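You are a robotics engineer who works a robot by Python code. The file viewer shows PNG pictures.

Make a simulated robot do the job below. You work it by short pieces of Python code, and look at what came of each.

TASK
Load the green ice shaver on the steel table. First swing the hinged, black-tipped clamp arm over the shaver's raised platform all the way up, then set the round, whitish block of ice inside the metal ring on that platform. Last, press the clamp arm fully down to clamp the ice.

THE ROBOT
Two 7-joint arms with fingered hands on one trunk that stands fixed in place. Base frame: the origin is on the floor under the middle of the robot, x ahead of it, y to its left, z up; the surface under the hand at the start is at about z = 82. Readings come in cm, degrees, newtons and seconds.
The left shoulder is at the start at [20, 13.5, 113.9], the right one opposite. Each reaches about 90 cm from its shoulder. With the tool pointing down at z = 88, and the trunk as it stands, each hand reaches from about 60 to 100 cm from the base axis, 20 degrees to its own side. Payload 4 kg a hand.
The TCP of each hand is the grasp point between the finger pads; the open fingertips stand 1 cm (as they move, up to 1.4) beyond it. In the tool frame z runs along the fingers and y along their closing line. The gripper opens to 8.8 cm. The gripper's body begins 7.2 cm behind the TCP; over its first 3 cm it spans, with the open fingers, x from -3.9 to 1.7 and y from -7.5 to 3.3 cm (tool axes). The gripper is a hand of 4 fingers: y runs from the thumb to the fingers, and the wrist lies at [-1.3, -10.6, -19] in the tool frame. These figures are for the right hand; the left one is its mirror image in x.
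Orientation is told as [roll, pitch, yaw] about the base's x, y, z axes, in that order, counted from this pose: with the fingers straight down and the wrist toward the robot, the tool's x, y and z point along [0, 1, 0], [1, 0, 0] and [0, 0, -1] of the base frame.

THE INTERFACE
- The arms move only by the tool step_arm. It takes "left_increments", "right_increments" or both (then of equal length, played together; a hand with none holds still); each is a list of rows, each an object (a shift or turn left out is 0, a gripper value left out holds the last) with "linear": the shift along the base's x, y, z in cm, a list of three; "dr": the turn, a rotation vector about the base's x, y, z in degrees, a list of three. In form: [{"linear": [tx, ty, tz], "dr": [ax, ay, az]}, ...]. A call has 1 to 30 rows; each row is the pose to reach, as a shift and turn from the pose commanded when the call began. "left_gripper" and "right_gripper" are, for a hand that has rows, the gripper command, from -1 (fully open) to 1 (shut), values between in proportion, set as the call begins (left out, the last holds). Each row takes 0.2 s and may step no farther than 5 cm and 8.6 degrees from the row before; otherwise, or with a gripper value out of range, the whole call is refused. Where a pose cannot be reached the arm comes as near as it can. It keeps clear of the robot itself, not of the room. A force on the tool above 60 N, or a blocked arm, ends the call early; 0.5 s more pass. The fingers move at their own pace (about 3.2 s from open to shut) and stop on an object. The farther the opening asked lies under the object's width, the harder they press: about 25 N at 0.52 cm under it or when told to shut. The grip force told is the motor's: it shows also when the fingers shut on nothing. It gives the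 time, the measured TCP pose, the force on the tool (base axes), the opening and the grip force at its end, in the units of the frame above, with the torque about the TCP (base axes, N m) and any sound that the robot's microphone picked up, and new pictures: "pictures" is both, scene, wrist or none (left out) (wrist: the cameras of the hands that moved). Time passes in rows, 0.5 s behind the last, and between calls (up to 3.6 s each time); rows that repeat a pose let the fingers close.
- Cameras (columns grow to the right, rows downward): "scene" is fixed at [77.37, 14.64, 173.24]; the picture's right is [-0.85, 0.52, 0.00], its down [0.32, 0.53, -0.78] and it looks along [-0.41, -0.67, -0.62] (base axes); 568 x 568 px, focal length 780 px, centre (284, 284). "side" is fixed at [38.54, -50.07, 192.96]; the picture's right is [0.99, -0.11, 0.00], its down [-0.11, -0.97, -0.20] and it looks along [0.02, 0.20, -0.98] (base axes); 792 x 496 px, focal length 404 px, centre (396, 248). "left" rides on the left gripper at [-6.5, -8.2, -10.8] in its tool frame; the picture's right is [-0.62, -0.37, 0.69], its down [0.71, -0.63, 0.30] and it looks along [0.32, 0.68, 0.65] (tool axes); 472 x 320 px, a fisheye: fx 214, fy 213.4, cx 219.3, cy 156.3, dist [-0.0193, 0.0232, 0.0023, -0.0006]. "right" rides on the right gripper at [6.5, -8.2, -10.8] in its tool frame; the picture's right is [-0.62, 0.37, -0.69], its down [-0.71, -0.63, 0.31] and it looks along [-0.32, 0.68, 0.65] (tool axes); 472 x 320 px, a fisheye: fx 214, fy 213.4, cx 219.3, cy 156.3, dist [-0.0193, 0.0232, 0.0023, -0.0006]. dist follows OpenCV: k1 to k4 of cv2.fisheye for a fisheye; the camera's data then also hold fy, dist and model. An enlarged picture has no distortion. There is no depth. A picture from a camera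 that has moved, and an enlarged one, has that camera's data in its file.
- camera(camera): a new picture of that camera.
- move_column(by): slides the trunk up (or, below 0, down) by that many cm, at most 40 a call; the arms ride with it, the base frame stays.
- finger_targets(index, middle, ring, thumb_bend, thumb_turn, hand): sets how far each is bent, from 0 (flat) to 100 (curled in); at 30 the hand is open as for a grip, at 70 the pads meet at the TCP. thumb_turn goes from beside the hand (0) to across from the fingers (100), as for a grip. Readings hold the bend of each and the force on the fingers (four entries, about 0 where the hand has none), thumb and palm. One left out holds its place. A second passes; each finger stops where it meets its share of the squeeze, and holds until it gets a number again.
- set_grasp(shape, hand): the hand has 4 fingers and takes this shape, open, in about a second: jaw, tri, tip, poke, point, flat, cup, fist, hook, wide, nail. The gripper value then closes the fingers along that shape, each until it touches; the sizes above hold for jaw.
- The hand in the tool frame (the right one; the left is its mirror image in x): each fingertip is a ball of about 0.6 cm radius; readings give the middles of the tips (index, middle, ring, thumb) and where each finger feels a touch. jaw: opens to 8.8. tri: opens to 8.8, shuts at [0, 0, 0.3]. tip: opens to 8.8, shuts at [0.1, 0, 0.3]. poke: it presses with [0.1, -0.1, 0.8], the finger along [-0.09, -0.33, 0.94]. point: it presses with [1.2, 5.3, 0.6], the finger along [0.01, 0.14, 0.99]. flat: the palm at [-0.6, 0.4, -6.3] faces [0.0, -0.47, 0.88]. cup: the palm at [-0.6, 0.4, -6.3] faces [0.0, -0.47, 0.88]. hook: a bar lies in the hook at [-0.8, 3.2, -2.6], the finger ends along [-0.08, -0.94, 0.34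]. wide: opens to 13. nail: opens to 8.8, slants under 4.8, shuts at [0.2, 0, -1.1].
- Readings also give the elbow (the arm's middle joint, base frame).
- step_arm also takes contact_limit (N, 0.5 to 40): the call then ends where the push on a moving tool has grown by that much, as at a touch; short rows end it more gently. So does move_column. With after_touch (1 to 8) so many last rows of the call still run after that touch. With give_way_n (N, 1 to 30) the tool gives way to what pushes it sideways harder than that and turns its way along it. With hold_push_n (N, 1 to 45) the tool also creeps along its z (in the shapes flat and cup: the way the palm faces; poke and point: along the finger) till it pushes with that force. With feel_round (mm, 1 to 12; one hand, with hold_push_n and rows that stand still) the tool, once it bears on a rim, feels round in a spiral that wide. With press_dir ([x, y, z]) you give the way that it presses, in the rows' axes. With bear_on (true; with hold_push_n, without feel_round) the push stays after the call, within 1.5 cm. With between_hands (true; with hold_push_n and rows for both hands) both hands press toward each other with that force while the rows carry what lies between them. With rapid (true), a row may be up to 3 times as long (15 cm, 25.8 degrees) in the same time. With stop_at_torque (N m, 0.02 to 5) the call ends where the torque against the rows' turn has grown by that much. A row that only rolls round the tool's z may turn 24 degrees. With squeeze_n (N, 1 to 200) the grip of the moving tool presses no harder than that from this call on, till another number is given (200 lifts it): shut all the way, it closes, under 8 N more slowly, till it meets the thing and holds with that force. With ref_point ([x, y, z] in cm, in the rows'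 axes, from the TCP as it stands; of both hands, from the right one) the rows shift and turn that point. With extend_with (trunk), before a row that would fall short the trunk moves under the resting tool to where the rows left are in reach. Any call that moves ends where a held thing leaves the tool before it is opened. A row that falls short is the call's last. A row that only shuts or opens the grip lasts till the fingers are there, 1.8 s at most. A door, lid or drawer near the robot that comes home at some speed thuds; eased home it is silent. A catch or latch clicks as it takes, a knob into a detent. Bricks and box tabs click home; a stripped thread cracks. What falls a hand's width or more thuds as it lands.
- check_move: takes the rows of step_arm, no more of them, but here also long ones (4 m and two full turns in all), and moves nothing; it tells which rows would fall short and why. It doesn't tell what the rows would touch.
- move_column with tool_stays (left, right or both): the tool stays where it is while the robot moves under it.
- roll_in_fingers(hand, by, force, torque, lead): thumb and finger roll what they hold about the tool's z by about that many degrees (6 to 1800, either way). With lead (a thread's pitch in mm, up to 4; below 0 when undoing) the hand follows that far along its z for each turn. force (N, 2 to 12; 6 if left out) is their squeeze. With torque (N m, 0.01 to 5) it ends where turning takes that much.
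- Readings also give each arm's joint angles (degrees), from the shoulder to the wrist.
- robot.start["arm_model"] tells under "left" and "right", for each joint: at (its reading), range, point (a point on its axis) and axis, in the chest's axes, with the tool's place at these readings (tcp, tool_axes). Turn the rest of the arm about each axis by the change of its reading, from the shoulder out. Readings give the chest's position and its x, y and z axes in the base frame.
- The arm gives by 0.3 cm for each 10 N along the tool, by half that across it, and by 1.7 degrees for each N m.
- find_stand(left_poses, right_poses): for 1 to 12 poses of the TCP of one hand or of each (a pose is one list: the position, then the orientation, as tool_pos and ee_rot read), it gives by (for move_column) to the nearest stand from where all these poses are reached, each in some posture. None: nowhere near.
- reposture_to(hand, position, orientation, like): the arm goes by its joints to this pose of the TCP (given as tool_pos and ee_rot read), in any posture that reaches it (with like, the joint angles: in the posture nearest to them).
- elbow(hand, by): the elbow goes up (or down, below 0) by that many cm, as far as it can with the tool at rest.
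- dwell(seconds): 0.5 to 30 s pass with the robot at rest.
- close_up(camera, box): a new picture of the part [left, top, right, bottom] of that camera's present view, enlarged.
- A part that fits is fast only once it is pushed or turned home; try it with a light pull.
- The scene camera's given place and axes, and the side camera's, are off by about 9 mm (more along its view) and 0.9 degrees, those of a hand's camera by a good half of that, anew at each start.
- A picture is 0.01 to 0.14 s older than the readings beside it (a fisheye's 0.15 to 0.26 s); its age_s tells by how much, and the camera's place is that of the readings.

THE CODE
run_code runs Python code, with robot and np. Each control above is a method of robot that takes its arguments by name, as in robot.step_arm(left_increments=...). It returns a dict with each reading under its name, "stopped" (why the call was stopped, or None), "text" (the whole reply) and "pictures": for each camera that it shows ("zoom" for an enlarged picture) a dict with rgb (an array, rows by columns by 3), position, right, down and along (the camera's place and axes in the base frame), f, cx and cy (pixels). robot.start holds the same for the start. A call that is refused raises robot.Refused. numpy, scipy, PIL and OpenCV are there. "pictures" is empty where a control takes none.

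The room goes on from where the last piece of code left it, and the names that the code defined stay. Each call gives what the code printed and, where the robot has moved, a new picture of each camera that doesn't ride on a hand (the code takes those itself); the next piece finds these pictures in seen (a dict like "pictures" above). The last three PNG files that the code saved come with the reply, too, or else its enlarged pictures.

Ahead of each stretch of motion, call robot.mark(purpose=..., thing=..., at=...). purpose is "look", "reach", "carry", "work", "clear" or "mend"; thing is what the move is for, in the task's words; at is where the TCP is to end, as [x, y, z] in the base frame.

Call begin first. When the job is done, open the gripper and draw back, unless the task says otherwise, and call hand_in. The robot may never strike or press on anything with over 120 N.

Request:
begin()

```text
The code runs in /workdir/runs/start0.
t: 0.0
left_tool_pos: [59.22, -1.01, 126.84]
left_ee_rot: [0.0, 0.0, 0.0]
left_ft_force: [0.2, -0.5, 1.6]
left_moment: [-0.02, -0.04, -0.01]
left_width: 8.76
left_grasp_force: 0.1
left_shape: jaw
left_bend: [30.0, 30.0, 30.0, 30.0, 97.0]
left_finger forces: [0.0, 0.1, 0.0, 0.0, 0.0, 0.1]
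left_fingertips: [[-0.47, 4.87, 0.2], [0.88, 5.04, 0.31], [2.41, 4.95, 0.1], [0.01, -4.99, 0.11]]
left_joint angles: [-16.7, -6.6, 7.5, 110.7, -20.0, 43.2, 35.0]
left_elbow: [19.49, 13.39, 150.18]
right_tool_pos: [20.95, -53.27, 124.49]
right_ee_rot: [0.1, 0.2, 0.0]
right_ft_force: [-0.1, -0.2, 0.5]
right_moment: [0.02, -0.01, 0.0]
right_width: 8.76
right_grasp_force: 0.0
right_shape: jaw
right_bend: [30.0, 30.0, 30.0, 30.0, 97.0]
right_finger forces: [0.0, 0.0, 0.0, 0.0, 0.0, 0.1]
right_fingertips: [[0.5, 4.88, 0.21], [-1.02, 5.01, 0.33], [-2.32, 4.94, 0.01], [-0.03, -4.98, 0.15]]
right_joint angles: [91.9, 11.2, -13.6, 94.9, 38.1, 86.7, -112.1]
right_elbow: [18.77, -24.1, 148.75]
trunk travel left (down, up): [-59.4, 17.6]
chest position: [20.13, -0.06, 113.91]
chest axes: [[1.0, 0.0, -0.0009], [0.0, 1.0, 0.0004], [0.0009, -0.0004, 1.0]]
at 0 s; pictures: scene, side
```

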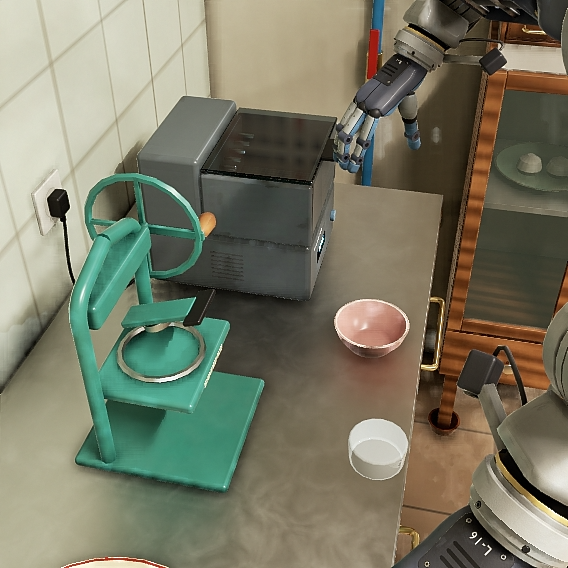

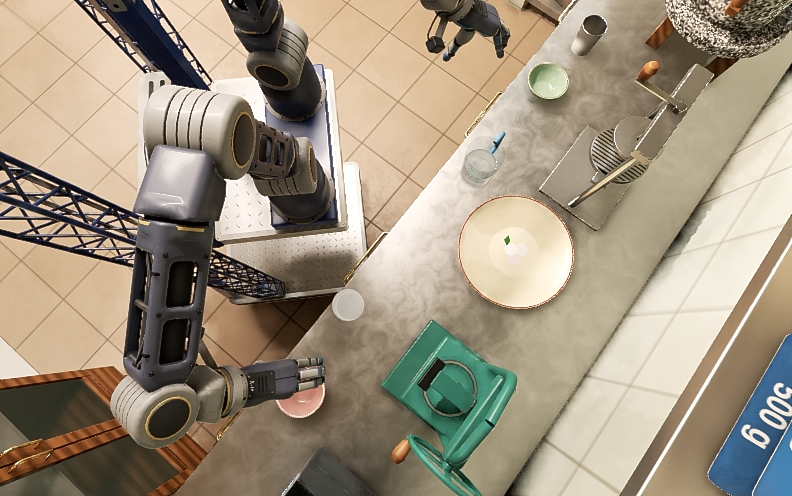

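```python
print(robot.start.keys())
print(robot.start["arm_model"])
from PIL import Image
for k,v in robot.start["pictures"].items():
    print(k,{a:b for a,b in v.items() if a!='rgb'}, v['rgb'].shape)
z1=robot.close_up(camera="scene", box=[60,160,280,380])
z2=robot.close_up(camera="side", box=[375,310,535,470])
print(z1['text']); 
for z in (z1,z2):
    p=z['pictures']['zoom']; print({a:b for a,b in p.items() if a!='rgb'}, p['rgb'].shape)
```

```text
dict_keys(['stopped', 'text', 't', 'left_tool_pos', 'left_ee_rot', 'left_ft_force', 'left_moment', 'left_width', 'left_grasp_force', 'left_shape', 'left_bend', 'left_finger forces', 'left_fingertips', 'left_joint angles', 'left_elbow', 'right_tool_pos', 'right_ee_rot', 'right_ft_force', 'right_moment', 'right_width', 'right_grasp_force', 'right_shape', 'right_bend', 'right_finger forces', 'right_fingertips', 'right_joint angles', 'right_elbow', 'trunk travel left (down, up)', 'chest position', 'chest axes', 'pictures', 'arm_model'])
{'left': {'at': [-16.68, -6.62, 7.47, 110.69, -19.95, 43.24, 34.97], 'range': [[-124.0, 124.0], [-84.0, 118.0], [-147.0, 147.0], [2.0, 147.0], [-164.0, 164.0], [-115.0, 115.0], [-172.0, 172.0]], 'point': [[-0.09, 13.54, -14.96], [-0.1, 13.54, 0.04], [-1.31, 13.9, 10.78], [-0.76, 13.24, 36.26], [9.11, 8.81, 37.37], [28.39, 0.27, 32.09], [32.6, 0.27, 26.5]], 'axis': [[-0.0009, 0.0004, 1.0], [0.287, 0.9579, -0.0001], [0.1113, -0.0335, -0.9932], [0.4083, 0.9127, 0.015], [-0.887, 0.3927, 0.243], [0.4574, 0.8196, 0.345], [-0.6026, 0.0003, 0.7981]], 'slides': [False, False, False, False, False, False, False], 'tcp': [38.99, -0.99, 13.12], 'tool_axes': [[0.0, 1.0, -0.0004], [1.0, 0.0, 0.0009], [0.0009, -0.0004, -1.0]]}, 'right': {'at': [91.85, 11.19, -13.6, 94.93, 38.14, 86.66, -112.05], 'range': [[-124.0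, 124.0], [-84.0, 118.0], [-147.0, 147.0], [2.0, 147.0], [-164.0, 164.0], [-115.0, 115.0], [-172.0, 172.0]], 'point': [[-0.09, -13.46, -14.95], [-0.1, -13.46, 0.05], [-0.18, -15.55, 10.66], [-1.34, -23.93, 34.71], [-4.15, -34.41, 35.49], [-9.89, -54.52, 29.57], [-5.67, -54.52, 23.99]], 'axis': [[0.0009, -0.0004, -1.0], [0.9995, -0.0323, 0.0009], [-0.0071, -0.1936, 0.9811], [0.964, -0.2619, -0.0447], [-0.264, -0.9254, -0.272], [0.7397, -0.3753, 0.5586], [0.6025, -0.0003, -0.7981]], 'slides': [False, False, False, False, False, False, False], 'tcp': [0.72, -53.27, 10.6], 'tool_axes': [[0.0, 1.0, -0.0004], [1.0, 0.0, 0.0009], [0.0009, -0.0004, -1.0]]}}
scene {'position': array([ 77.37,  14.64, 173.24]), 'right': array([-0.8546,  0.5194,  0.    ]), 'down': array([ 0.3241,  0.5332, -0.7814]), 'along': array([-0.4058, -0.6678, -0.624 ]), 'f': 780.3, 'cx': 284.0, 'cy': 284.0, 'age_s': 0.034} (568, 568, 3)
right {'position': array([ 12.82, -46.81, 135.28]), 'right': array([ 0.369 , -0.6206,  0.6919]), 'down': array([-0.6298, -0.7144, -0.3049]), 'along': array([ 0.6835, -0.3233, -0.6544]), 'f': 214.0, 'cx': 219.3, 'cy': 156.3, 'fy': 213.4, 'dist': array([-0.0193,  0.0232,  0.0023, -0.0006]), 'model': 'fisheye', 'age_s': 0.232} (320, 472, 3)
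left {'position': array([ 51.  ,  -7.81, 137.79]), 'right': array([-0.3684, -0.6198, -0.693 ]), 'down': array([-0.6301,  0.7145, -0.304 ]), 'along': array([ 0.6836,  0.3247, -0.6537]), 'f': 214.0, 'cx': 219.3, 'cy': 156.3, 'fy': 213.4, 'dist': array([-0.0193,  0.0232,  0.0023, -0.0006]), 'model': 'fisheye', 'age_s': 0.163} (320, 472, 3)
side {'position': array([ 38.54, -50.07, 192.96]), 'right': array([ 0.9937, -0.1118,  0.    ]), 'down': array([-0.1095, -0.9728, -0.2042]), 'along': array([ 0.0228,  0.2029, -0.9789]), 'f': 403.9, 'cx': 396.0, 'cy': 248.0, 'age_s': 0.029} (496, 792, 3)
2.58 times; it has an f, cx and cy of its own
{'position': array([ 77.37,  14.64, 173.24]), 'right': array([-0.8546,  0.5194,  0.    ]), 'down': array([ 0.3241,  0.5332, -0.7814]), 'along': array([-0.4058, -0.6678, -0.624 ]), 'f': 2014.6, 'cx': 578.3, 'cy': 320.1, 'age_s': 0.034} (568, 568, 3)
{'position': array([ 38.54, -50.07, 192.96]), 'right': array([ 0.9937, -0.1118,  0.    ]), 'down': array([-0.1095, -0.9728, -0.2042]), 'along': array([ 0.0228,  0.2029, -0.9789]), 'f': 1252.0, 'cx': 213.1, 'cy': -192.2, 'age_s': 0.029} (496, 792, 3)
at 0 s; pictures: 002_zoom.png, 003_zoom.png
```

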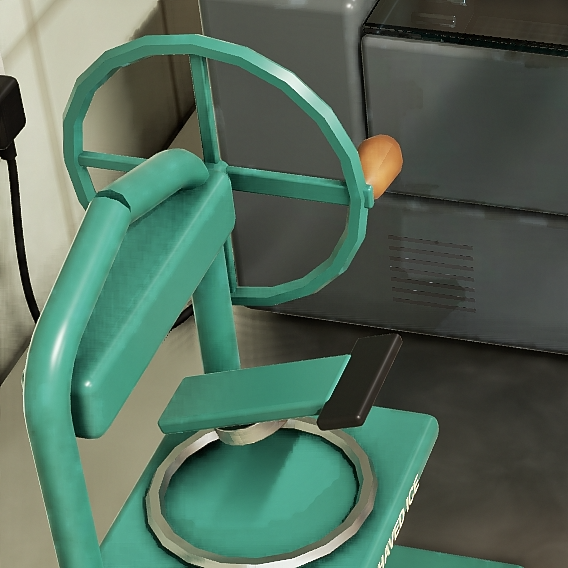

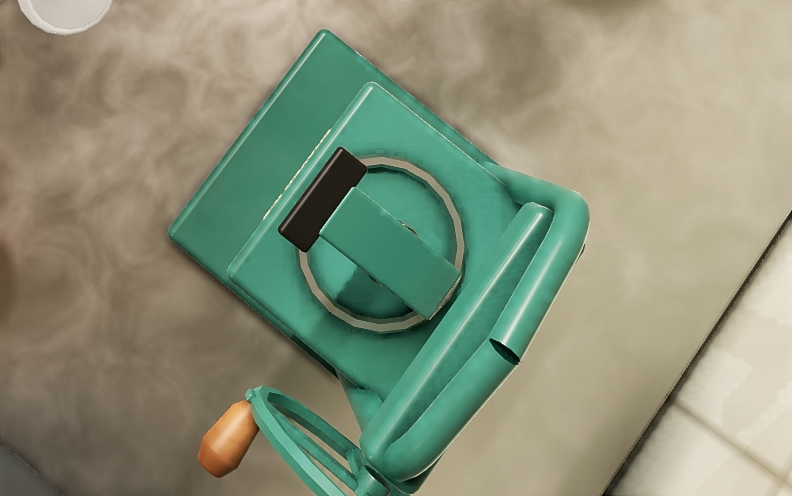

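```python
import cv2
def save(p,name,scale=1):
    im=Image.fromarray(np.asarray(p['rgb']).astype(np.uint8))
    if scale!=1: im=im.resize((int(im.width*scale),int(im.height*scale)),Image.LANCZOS)
    im.save(name)
Z1=z1['pictures']['zoom']; Z2=z2['pictures']['zoom']
def zoom(cam,box):
    return robot.close_up(camera=cam,box=box)['pictures']['zoom']
Z3=zoom("scene",[110,275,230,395])
Z4=zoom("side",[400,345,520,425])
save(Z3,'a.png',2); save(Z4,'b.png',1.6)
P0=robot.start['pictures']
im=np.concatenate([P0['left']['rgb'],P0['right']['rgb']],axis=0)
save({'rgb':im},'c.png',2)
```

```text
at 0 s; pictures: a.png, b.png, c.png
```

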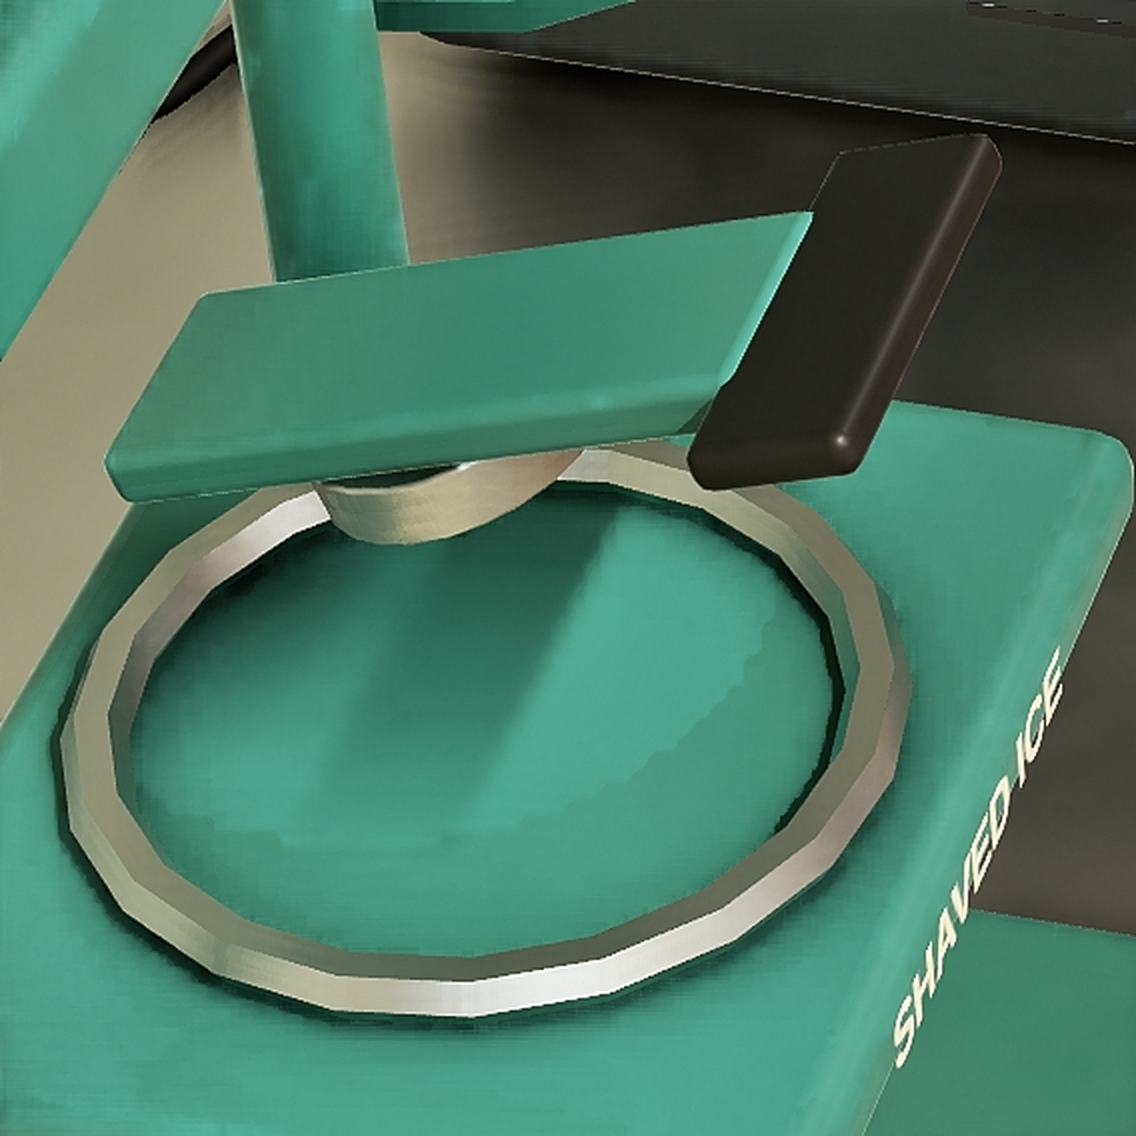

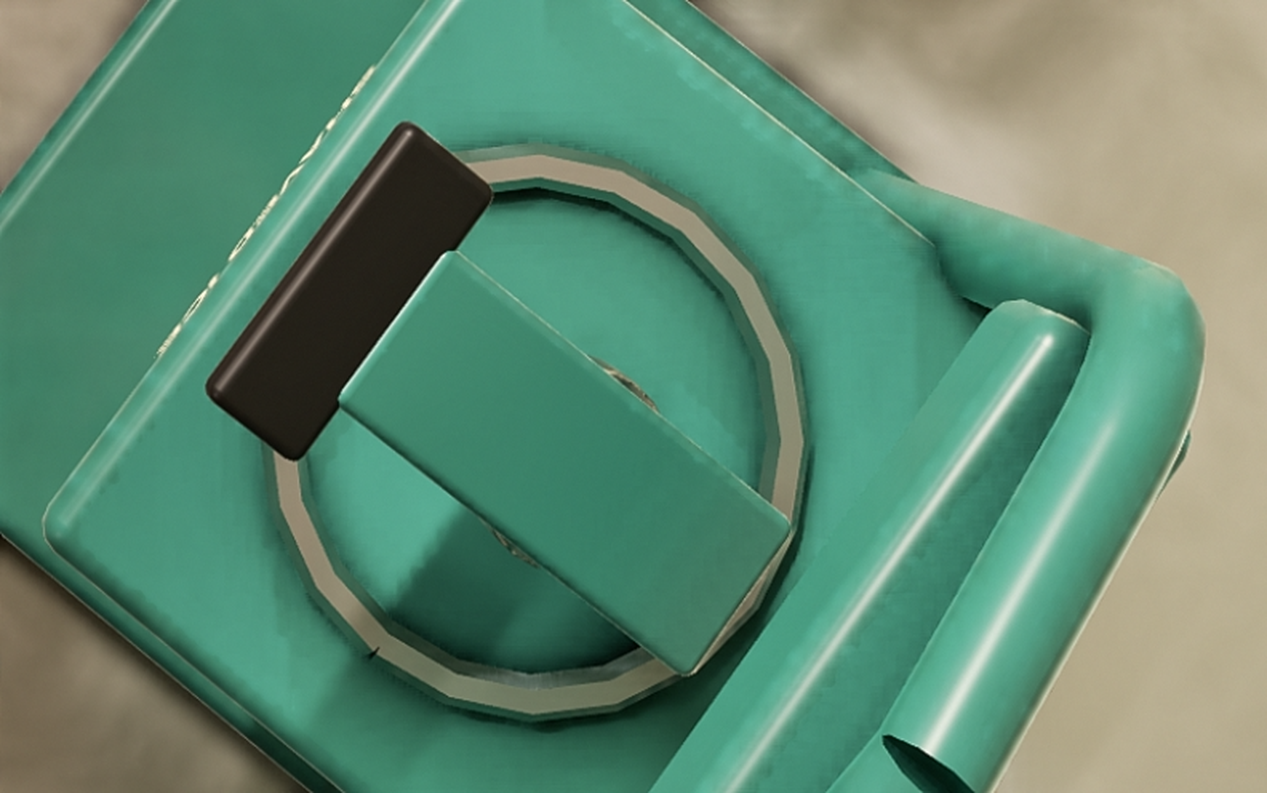

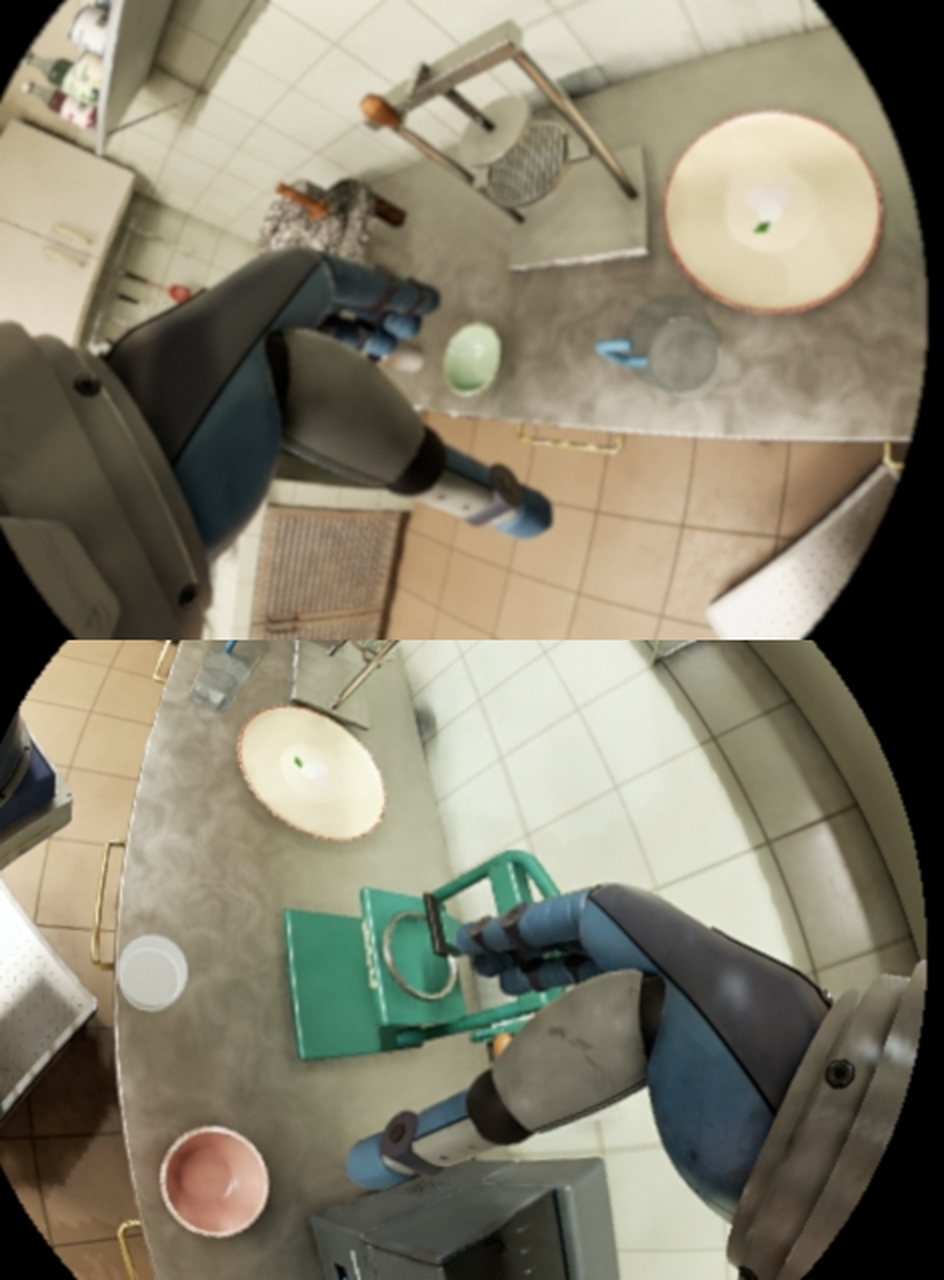

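```python
def ray(p,u,v):
    if p.get('model')=='fisheye':
        K=np.array([[p['f'],0,p['cx']],[0,p['fy'],p['cy']],[0,0,1]])
        xy=cv2.fisheye.undistortPoints(np.array([[[u,v]]],float),K,np.array(p['dist'],float))[0,0]
    else:
        xy=[(u-p['cx'])/p['f'],(v-p['cy'])/p.get('fy',p['f'])]
    d=np.array(p['right'])*xy[0]+np.array(p['down'])*xy[1]+np.array(p['along'])
    return np.array(p['position'],float),d/np.linalg.norm(d)
def proj(p,X):
    d=np.asarray(X,float)-p['position']
    c=np.array([d@p['right'],d@p['down'],d@p['along']])
    if p.get('model')=='fisheye':
        K=np.array([[p['f'],0,p['cx']],[0,p['fy'],p['cy']],[0,0,1]])
        return cv2.fisheye.distortPoints(np.array([[c[:2]/c[2]]]),K,np.array(p['dist'],float))[0,0]
    return np.array([p['cx']+p['f']*c[0]/c[2],p['cy']+p.get('fy',p['f'])*c[1]/c[2]])
def tri(rs):
    A=np.zeros((3,3));b=np.zeros(3)
    for o,d in rs:
        M=np.eye(3)-np.outer(d,d);A+=M;b+=M@o
    X=np.linalg.solve(A,b)
    return X,[round(float(np.linalg.norm(np.cross(X-o,d))),2) for o,d in rs]
def onz(r,z):
    o,d=r; return o+d*(z-o[2])/d[2]
np.set_printoptions(precision=2,suppress=True)
C={'blkA':((845,440),(407,130)),'blkB':((988,140),(213,388)),'gtA':((722,382),(450,255)),'gtB':((810,214),(342,400)),'ghA':((108,460),(789,525)),'ghB':((205,297),(688,672)),'platB':((1118,440),(52,525))}
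for k,(a,b) in C.items():
    print(k,*tri([ray(Z3,a[0]/2,a[1]/2),ray(Z4,b[0]/1.6,b[1]/1.6)]))
Z5=zoom("scene",[330,400,430,500]); Z6=zoom("side",[300,274,400,336]); Z7=zoom("right",[130,90,300,220])
save(Z5,'a.png',1.5); save(Z6,'b.png',1.5); save(Z7,'c.png',2.5)
for z in (Z5,Z6,Z7): print({a:b for a,b in z.items() if a!='rgb'}, z['rgb'].shape)
```

```text
blkA [ 46.76 -56.44 105.75] [0.32, 0.32]
blkB [ 42.09 -61.13 105.87] [0.35, 0.35]
gtA [ 47.4  -59.11 105.11] [0.33, 0.33]
gtB [ 44.74 -61.74 105.18] [0.32, 0.32]
ghA [ 54.3  -65.85 101.69] [0.37, 0.37]
ghB [ 51.67 -68.56 101.7 ] [0.36, 0.36]
platB [ 38.42 -65.    95.5 ] [0.35, 0.35]
{'position': array([ 77.37,  14.64, 173.24]), 'right': array([-0.85,  0.52,  0.  ]), 'down': array([ 0.32,  0.53, -0.78]), 'along': array([-0.41, -0.67, -0.62]), 'f': 4432.0, 'cx': -261.3, 'cy': -658.9, 'age_s': 0.034} (568, 568, 3)
{'position': array([ 38.54, -50.07, 192.96]), 'right': array([ 0.99, -0.11,  0.  ]), 'down': array([-0.11, -0.97, -0.2 ]), 'along': array([ 0.02,  0.2 , -0.98]), 'f': 3198.5, 'cx': 760.3, 'cy': -203.4, 'age_s': 0.029} (496, 792, 3)
{'position': array([ 12.82, -46.81, 135.28]), 'right': array([ 0.37, -0.62,  0.69]), 'down': array([-0.63, -0.71, -0.3 ]), 'along': array([ 0.68, -0.32, -0.65]), 'f': 540.3, 'cx': 249.2, 'cy': 239.7, 'age_s': 0.232} (472, 472, 3)
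at 0 s; pictures: a.png, b.png, c.png
```

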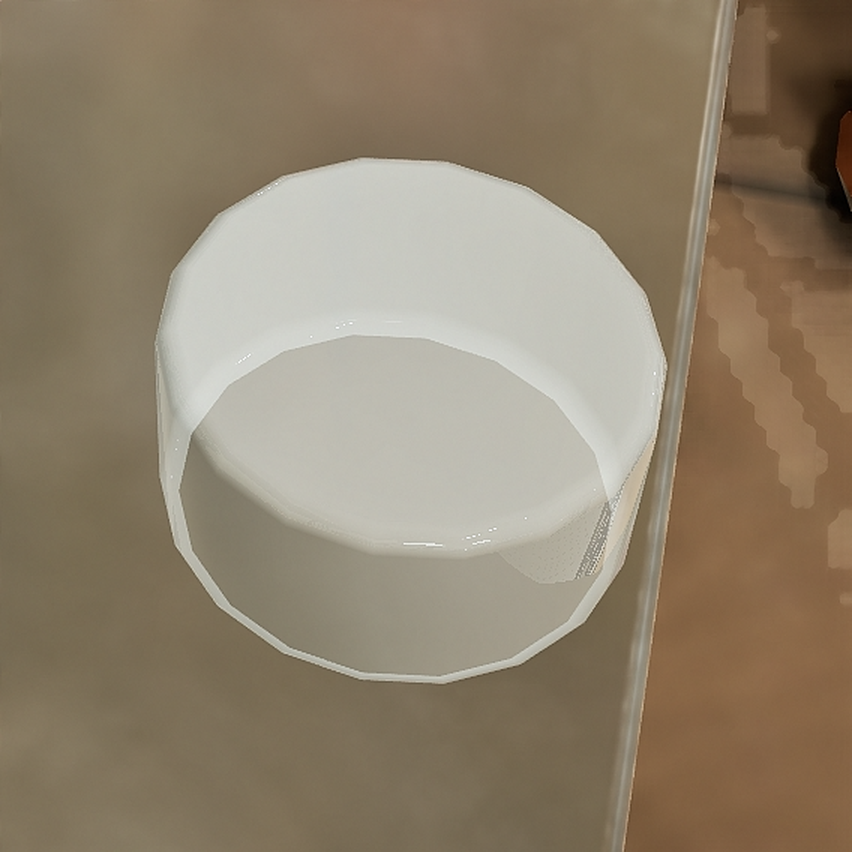

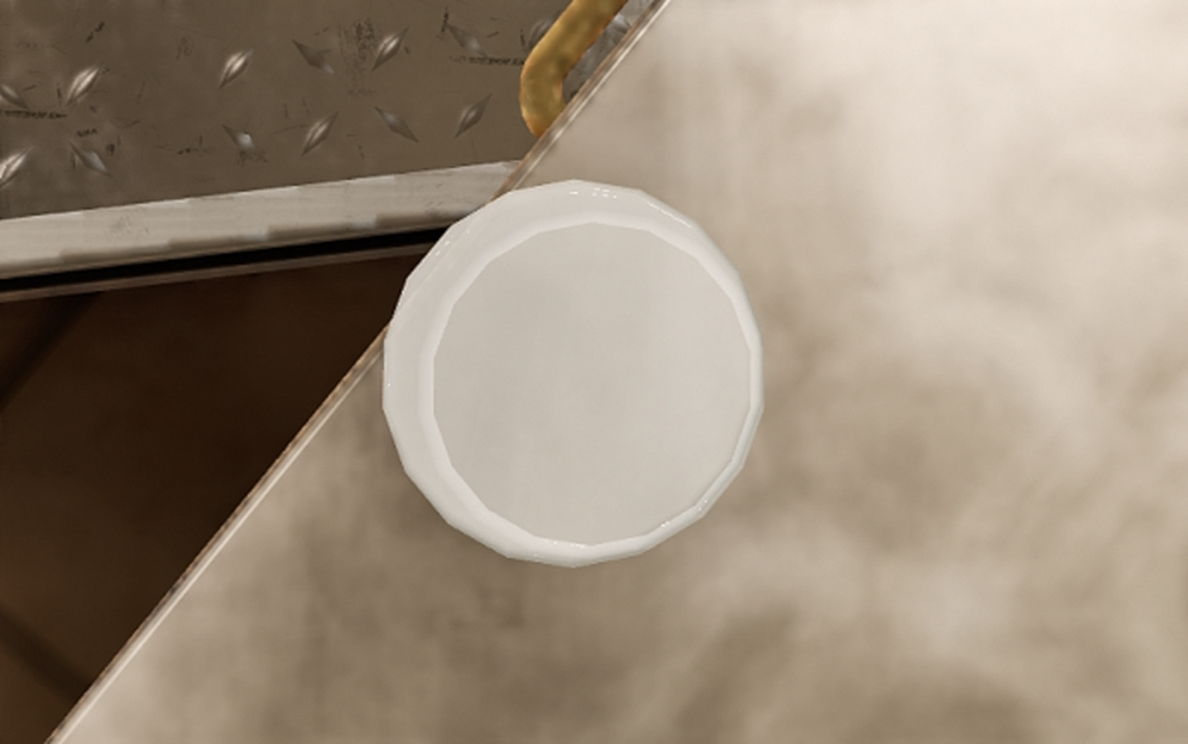

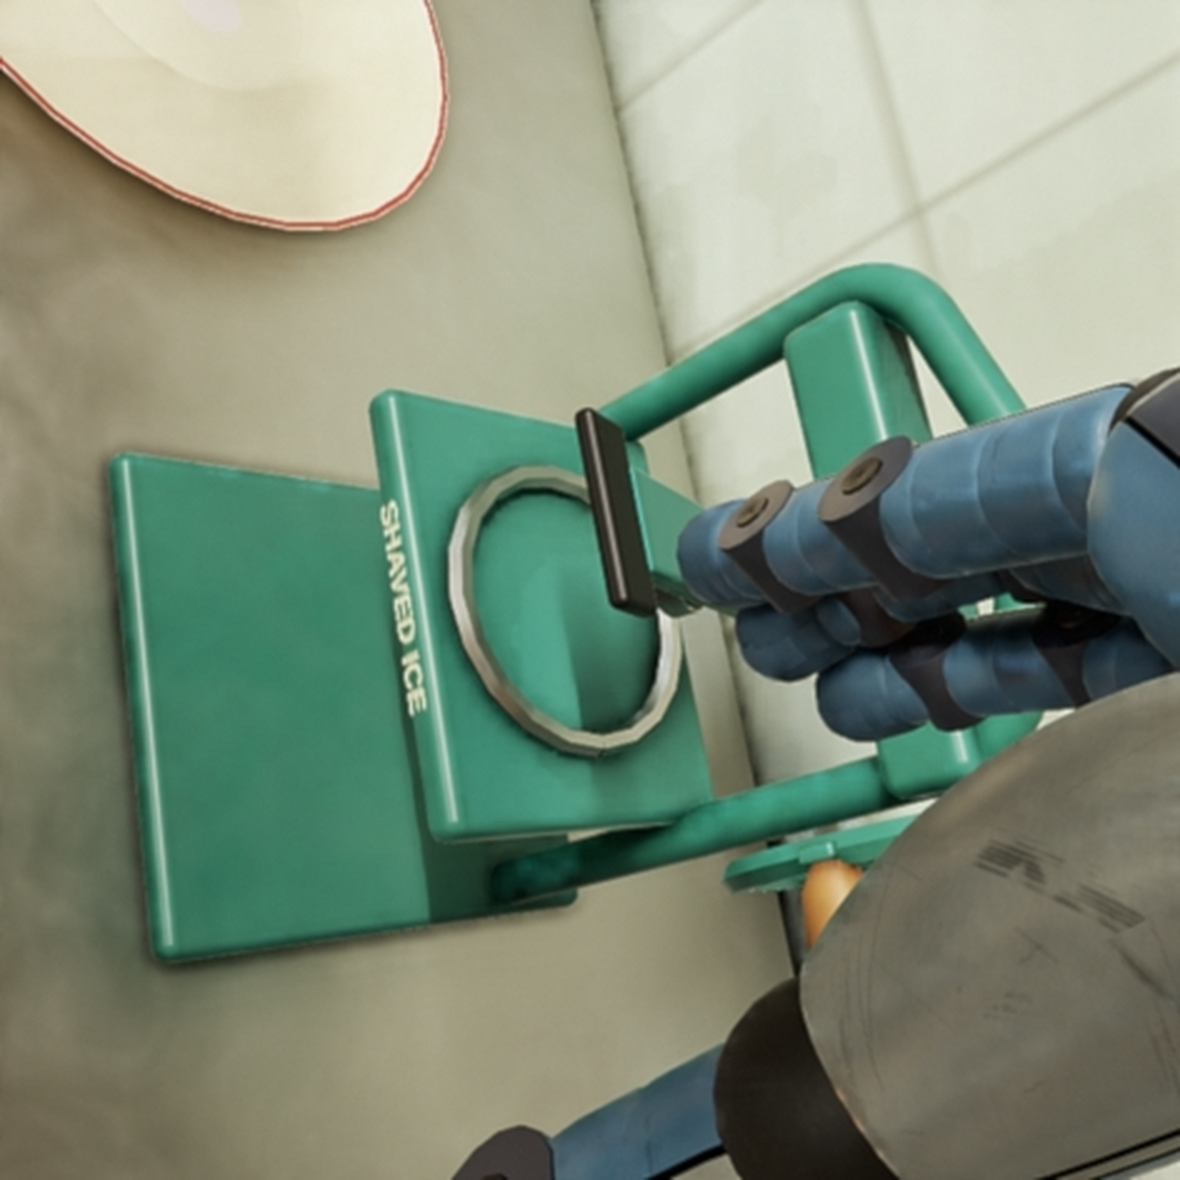

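```python
Z8=zoom("scene",[325,85,435,195]); Z9=zoom("side",[250,335,350,400]); Z10=zoom("side",[420,5,520,70])
from scipy.spatial.transform import Rotation as Rot
R0=np.array([[0,1,0],[1,0,0],[0,0,-1]],float).T
def Rtool(e): return Rot.from_euler('xyz',e,degrees=True).as_matrix()@R0
def tips(r,h): return np.array(r[h+'_tool_pos'])+np.array(r[h+'_fingertips'])@Rtool(r[h+'_ee_rot']).T
def draw(p,pts,name,scale=2,rad=None):
    im=cv2.resize(np.asarray(p['rgb']).astype(np.uint8),None,fx=scale,fy=scale,interpolation=cv2.INTER_CUBIC)
    for X in pts:
        u=proj(p,X)*scale
        if not np.all(np.abs(u)<1e4): continue
        r=2 if rad is None else int(rad*p['f']*scale/np.linalg.norm(X-p['position']))
        cv2.circle(im,(int(round(u[0])),int(round(u[1]))),r,(255,0,0),1)
    Image.fromarray(im).save(name)
S=robot.start
draw(Z8,tips(S,'right'),'a.png',2,0.6);draw(Z9,tips(S,'right'),'b.png',1.5,0.6);draw(Z10,tips(S,'left'),'c.png',1.5,0.6)
for z,h,s in((Z8,'right',2),(Z9,'right',1.5),(Z10,'left',1.5)): print([proj(z,X)*s for X in tips(S,h)])
```

```text
[array([331.05, 854.54]), array([248.65, 811.8 ]), array([193.29, 741.54]), array([950.55, 621.8 ])]
[array([834.72, 260.27]), array([853.17, 367.74]), array([851.22, 464.76]), array([147.  , 378.76])]
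[array([971.05, 541.17]), array([965.92, 472.67]), array([948.39, 383.08]), array([368.55, 571.31])]
at 0 s; pictures: a.png, b.png, c.png
```

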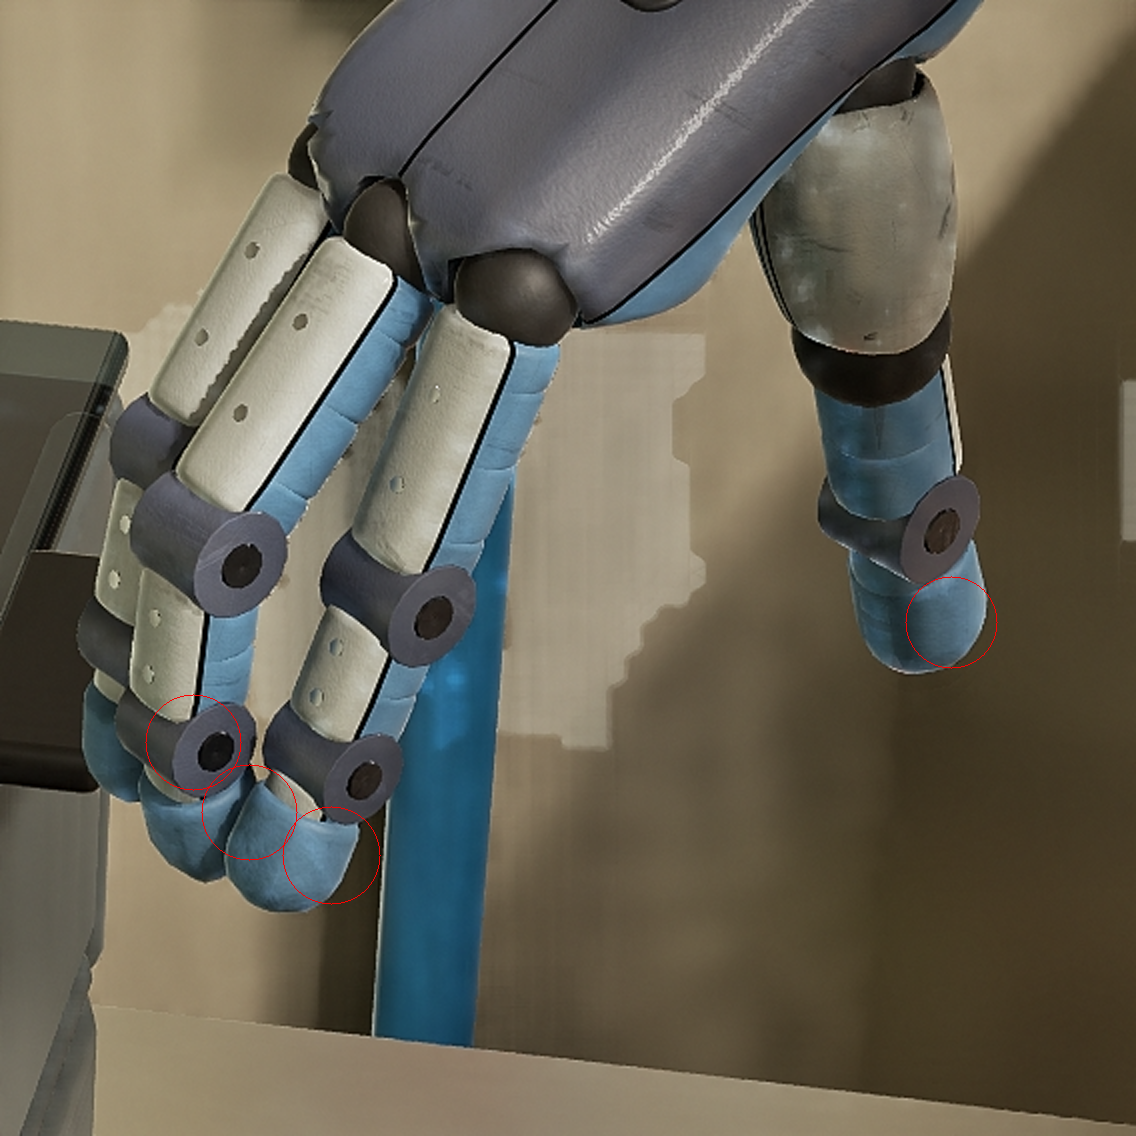

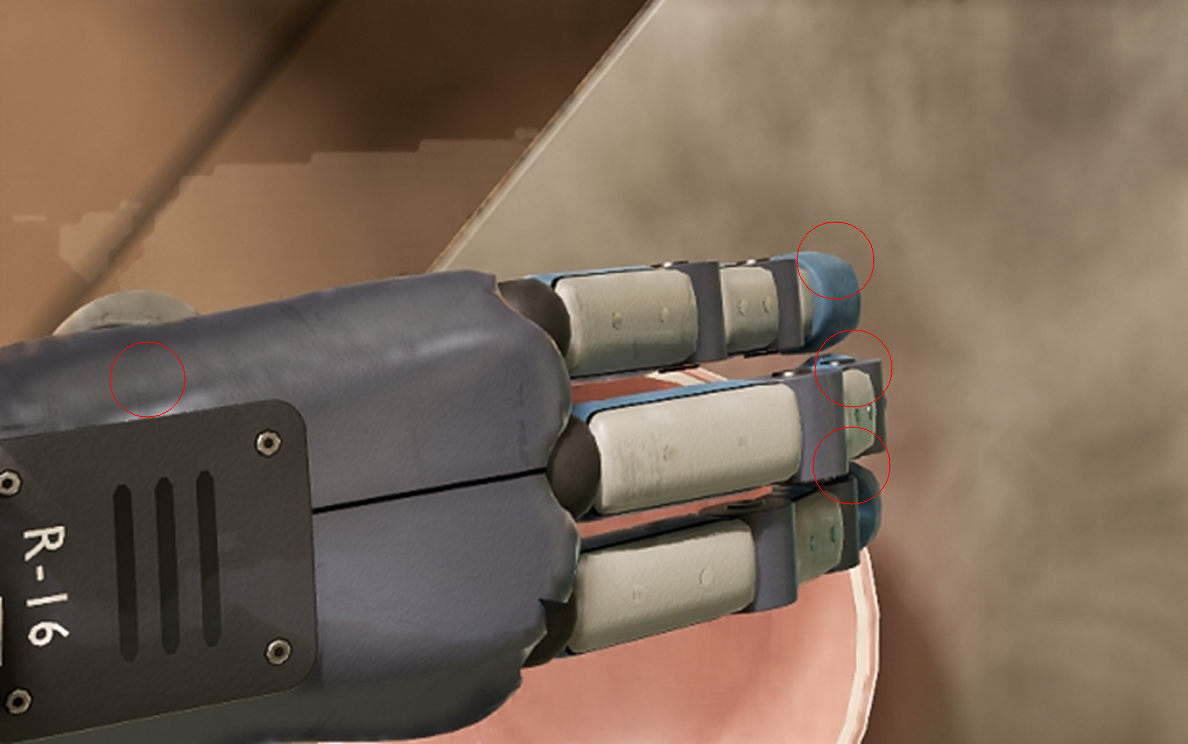

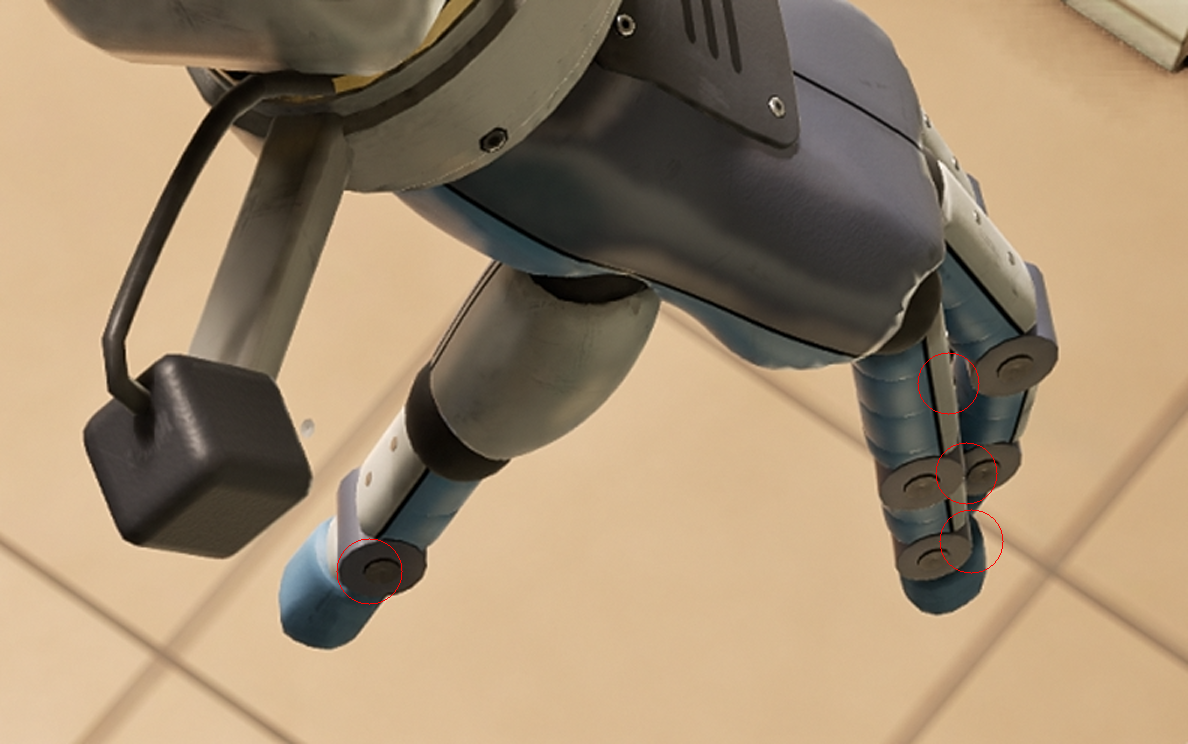

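```python
Z11=zoom("scene",[65,300,275,510]); Z12=zoom("right",[35,125,125,205]); Z13=zoom("right",[150,120,310,290])
save(Z11,'a.png',2); save(Z12,'b.png',2); draw(Z13,tips(S,'right'),'c.png',2,0.6)
print([proj(Z13,X)*2 for X in tips(S,'right')])
```

```text
[array([451.6 , 147.42]), array([497.15, 202.84]), array([548.11, 247.88]), array([201.8 , 690.05])]
at 0 s; pictures: a.png, b.png, c.png
```

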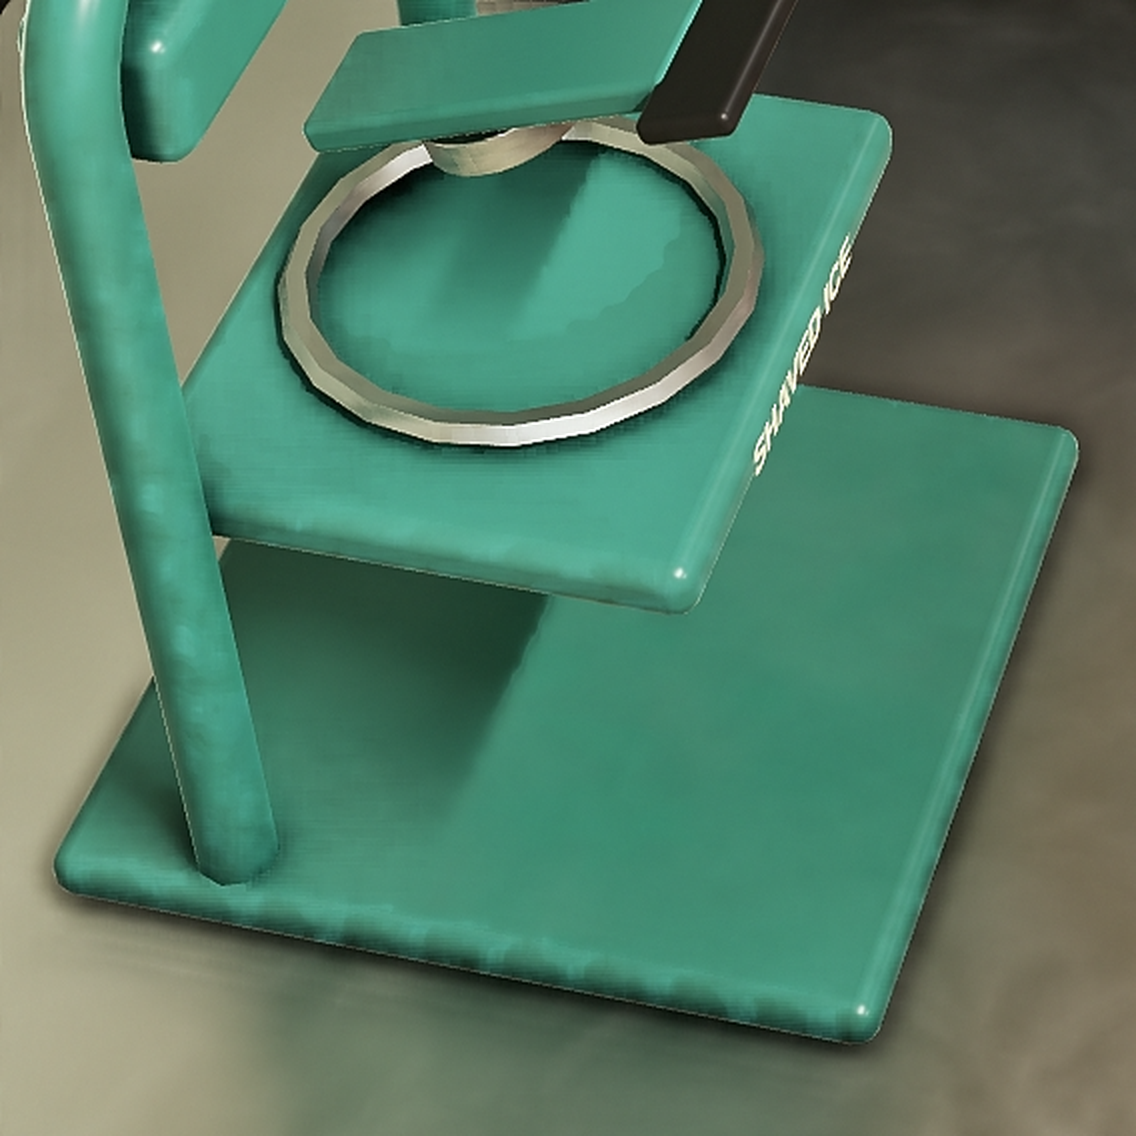

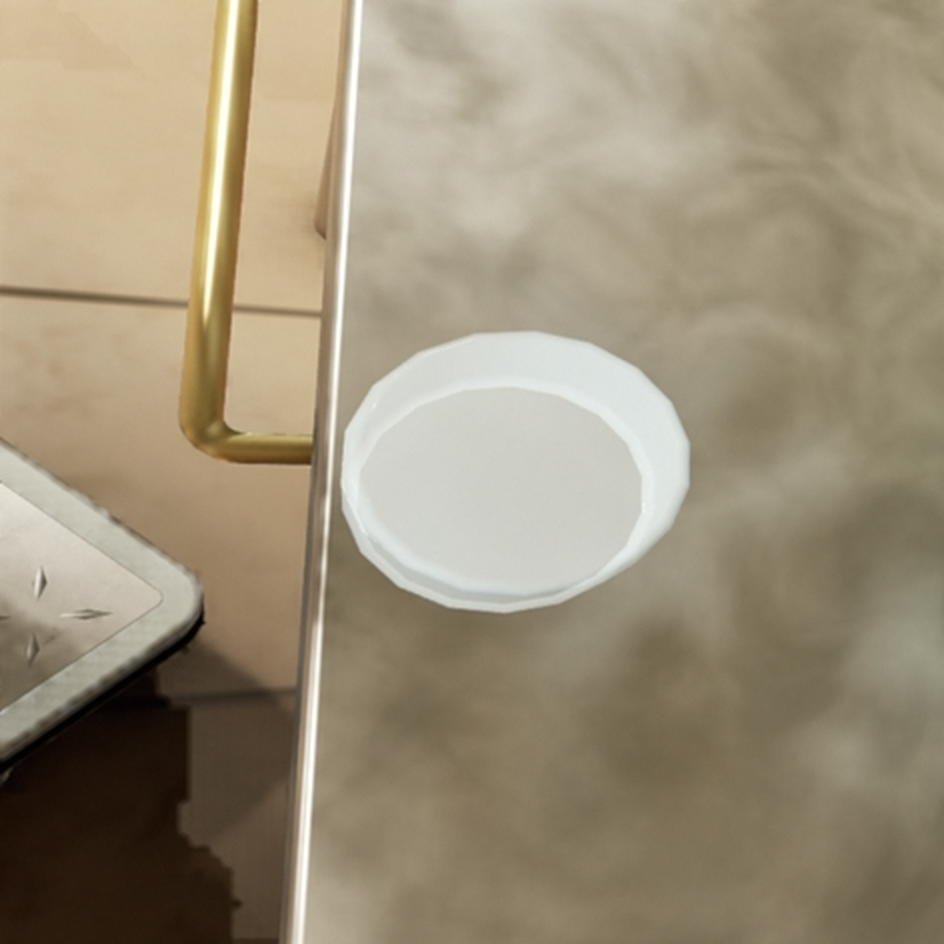

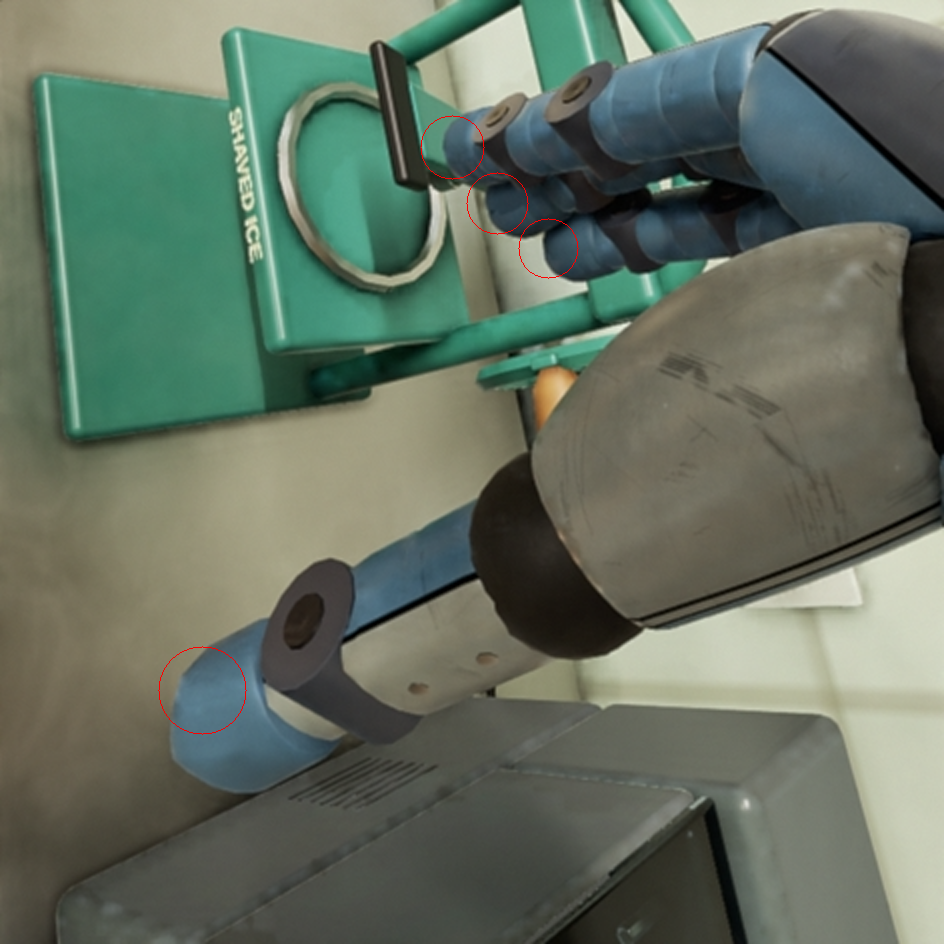

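```python
from scipy.optimize import least_squares
def corr(p,x):
    A=np.array([p['right'],p['down'],p['along']]).T
    q=dict(p); q['position']=np.array(p['position'])+A@x[:3]
    B=A@Rot.from_rotvec(x[3:],degrees=True).as_matrix()
    q['right'],q['down'],q['along']=B.T
    return q
obs=[] # (cam,pic,name,(u,v),sigma px)
def ob(cam,p,name,uv,s,sig=6): obs.append((cam,p,name,np.array(uv)/s,sig/s))
for k,(a,b) in C.items():
    ob('scene',Z3,k,a,2); ob('side',Z4,k,b,1.6,5)
ob('right',Z7,'blkA',(588,413),2.5,3); ob('right',Z7,'blkB',(626,603),2.5,3); ob('right',Z7,'gtA',(634,445),2.5,3)
ob('right',Z7,'platB',(447,832),2.5,5)
ob('right',Z7,'platA',(385,396),2.5,4); ob('scene',Z11,'platA',(684,582),2); ob('side',Z2,'platA',(371,85),1,3)
ob('right',Z7,'baseA',(118,458),2.5,4); ob('scene',Z11,'baseA',(866,1018),2); ob('side',Z2,'baseA',(324,32),1,3)
ob('right',Z7,'baseB',(163,955),2.5,4); ob('scene',Z11,'baseB',(1068,433),2); ob('side',Z2,'baseB',(171,235),1,3)
ob('right',Z7,'ring',(565,610),2.5,4); ob('scene',Z11,'ring',(521,277),2); ob('side',Z4,'ring',(538,432),1.6,4)
ob('right',Z12,'icetop',(520,462),2,6); ob('scene',Z5,'icetop',(411,355),1.5,6); ob('side',Z6,'icetop',(571,370),1.5,5)
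ob('right',Z12,'icebot',(500,494),2,6); ob('scene',Z5,'icebot',(394,504),1.5,6); ob('side',Z6,'icebot',(592,385),1.5,5)
known={}
tr=tips(S,'right'); tl=tips(S,'left')
known.update(ri=tr[0],rm=tr[1],rr=tr[2],rt=tr[3],li=tl[0],lt=tl[3])
ob('scene',Z8,'ri',(281,860),2,12);ob('scene',Z8,'rm',(197,828),2,12);ob('scene',Z8,'rt',(910,625),2,12)
ob('side',Z9,'ri',(815,303),1.5,12);ob('side',Z9,'rr',(835,508),1.5,12)
ob('side',Z10,'li',(940,578),1.5,10);ob('side',Z10,'lt',(322,612),1.5,10)
ob('right',Z13,'ri',(474,148),2,8);ob('right',Z13,'rm',(516,205),2,8);ob('right',Z13,'rr',(572,250),2,8);ob('right',Z13,'rt',(220,720),2,20)
cams=['scene','side','right']
def bundle():
    global CX,PT
    names=sorted({o[2] for o in obs if o[2] not in known})
    X0=[tri([ray(o[1],*o[3]) for o in obs if o[2]==n])[0] for n in names]
    def res(x):
        cx={c:x[6*i:6*i+6] for i,c in enumerate(cams)}
        P=dict(known); P.update({n:x[18+3*i:21+3*i] for i,n in enumerate(names)})
        r=[]
        for c,p,n,uv,s in obs: r+=list((proj(corr(p,cx[c]),P[n])-uv)/s)
        for c in cams:
            k=1 if c!='right' else 0.55
            r+=list(cx[c]/(k*np.array([.5,.5,.8,.55,.55,.55])))
        for a,b in (('baseA','baseB'),('platA','platB'),('blkA','blkB')): r.append((P[a][2]-P[b][2])/0.15)
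        return np.array(r)
    s=least_squares(res,np.concatenate([np.zeros(18),np.ravel(X0)]))
    CX={c:s.x[6*i:6*i+6] for i,c in enumerate(cams)}
    PT={n:s.x[18+3*i:21+3*i] for i,n in enumerate(names)}
    print('rms',np.sqrt(np.mean(s.fun**2)),CX)
    for n in names: print(n,PT[n])
bundle()
def CP(cam,p): return corr(p,CX[cam])
# sizes
for p,c,a,b,s,z in ((Z5,'scene',(156,350),(667,370),1.5,PT['icetop'][2]),(Z6,'side',(383,380),(763,370),1.5,PT['icetop'][2]),(Z4,'side',(270,440),(808,440),1.6,PT['ring'][2]),(Z4,'side',(310,470),(765,440),1.6,PT['ring'][2])):
    q=CP(c,p);print(np.linalg.norm(onz(ray(q,a[0]/s,a[1]/s),z)-onz(ray(q,b[0]/s,b[1]/s),z)))
```

```text
rms 0.5473356153027923 {'scene': array([ 0.05, -0.45,  0.39, -0.11,  0.26,  0.46]), 'side': array([ 0.27, -0.51, -0.16,  0.05,  0.11,  0.22]), 'right': array([-0.3 , -0.03,  0.35,  0.01, -0.19,  0.04])}
baseA [ 48.88 -47.52  82.89]
baseB [ 33.85 -62.66  82.91]
blkA [ 46.79 -55.83 106.73]
blkB [ 42.13 -60.48 106.77]
ghA [ 54.2  -65.08 102.87]
ghB [ 51.58 -67.75 102.84]
gtA [ 47.55 -58.11 106.54]
gtB [ 44.77 -60.99 106.2 ]
icebot [ 27.26 -41.11  81.7 ]
icetop [ 27.25 -41.07  85.66]
platA [ 50.64 -52.14  96.23]
platB [ 38.46 -64.3   96.33]
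ring [ 49.77 -63.45  96.67]
8.562412122784922
8.448318326632545
12.345122683676324
10.471386424227438
at 0 s; pictures: none, as the robot has not moved
```

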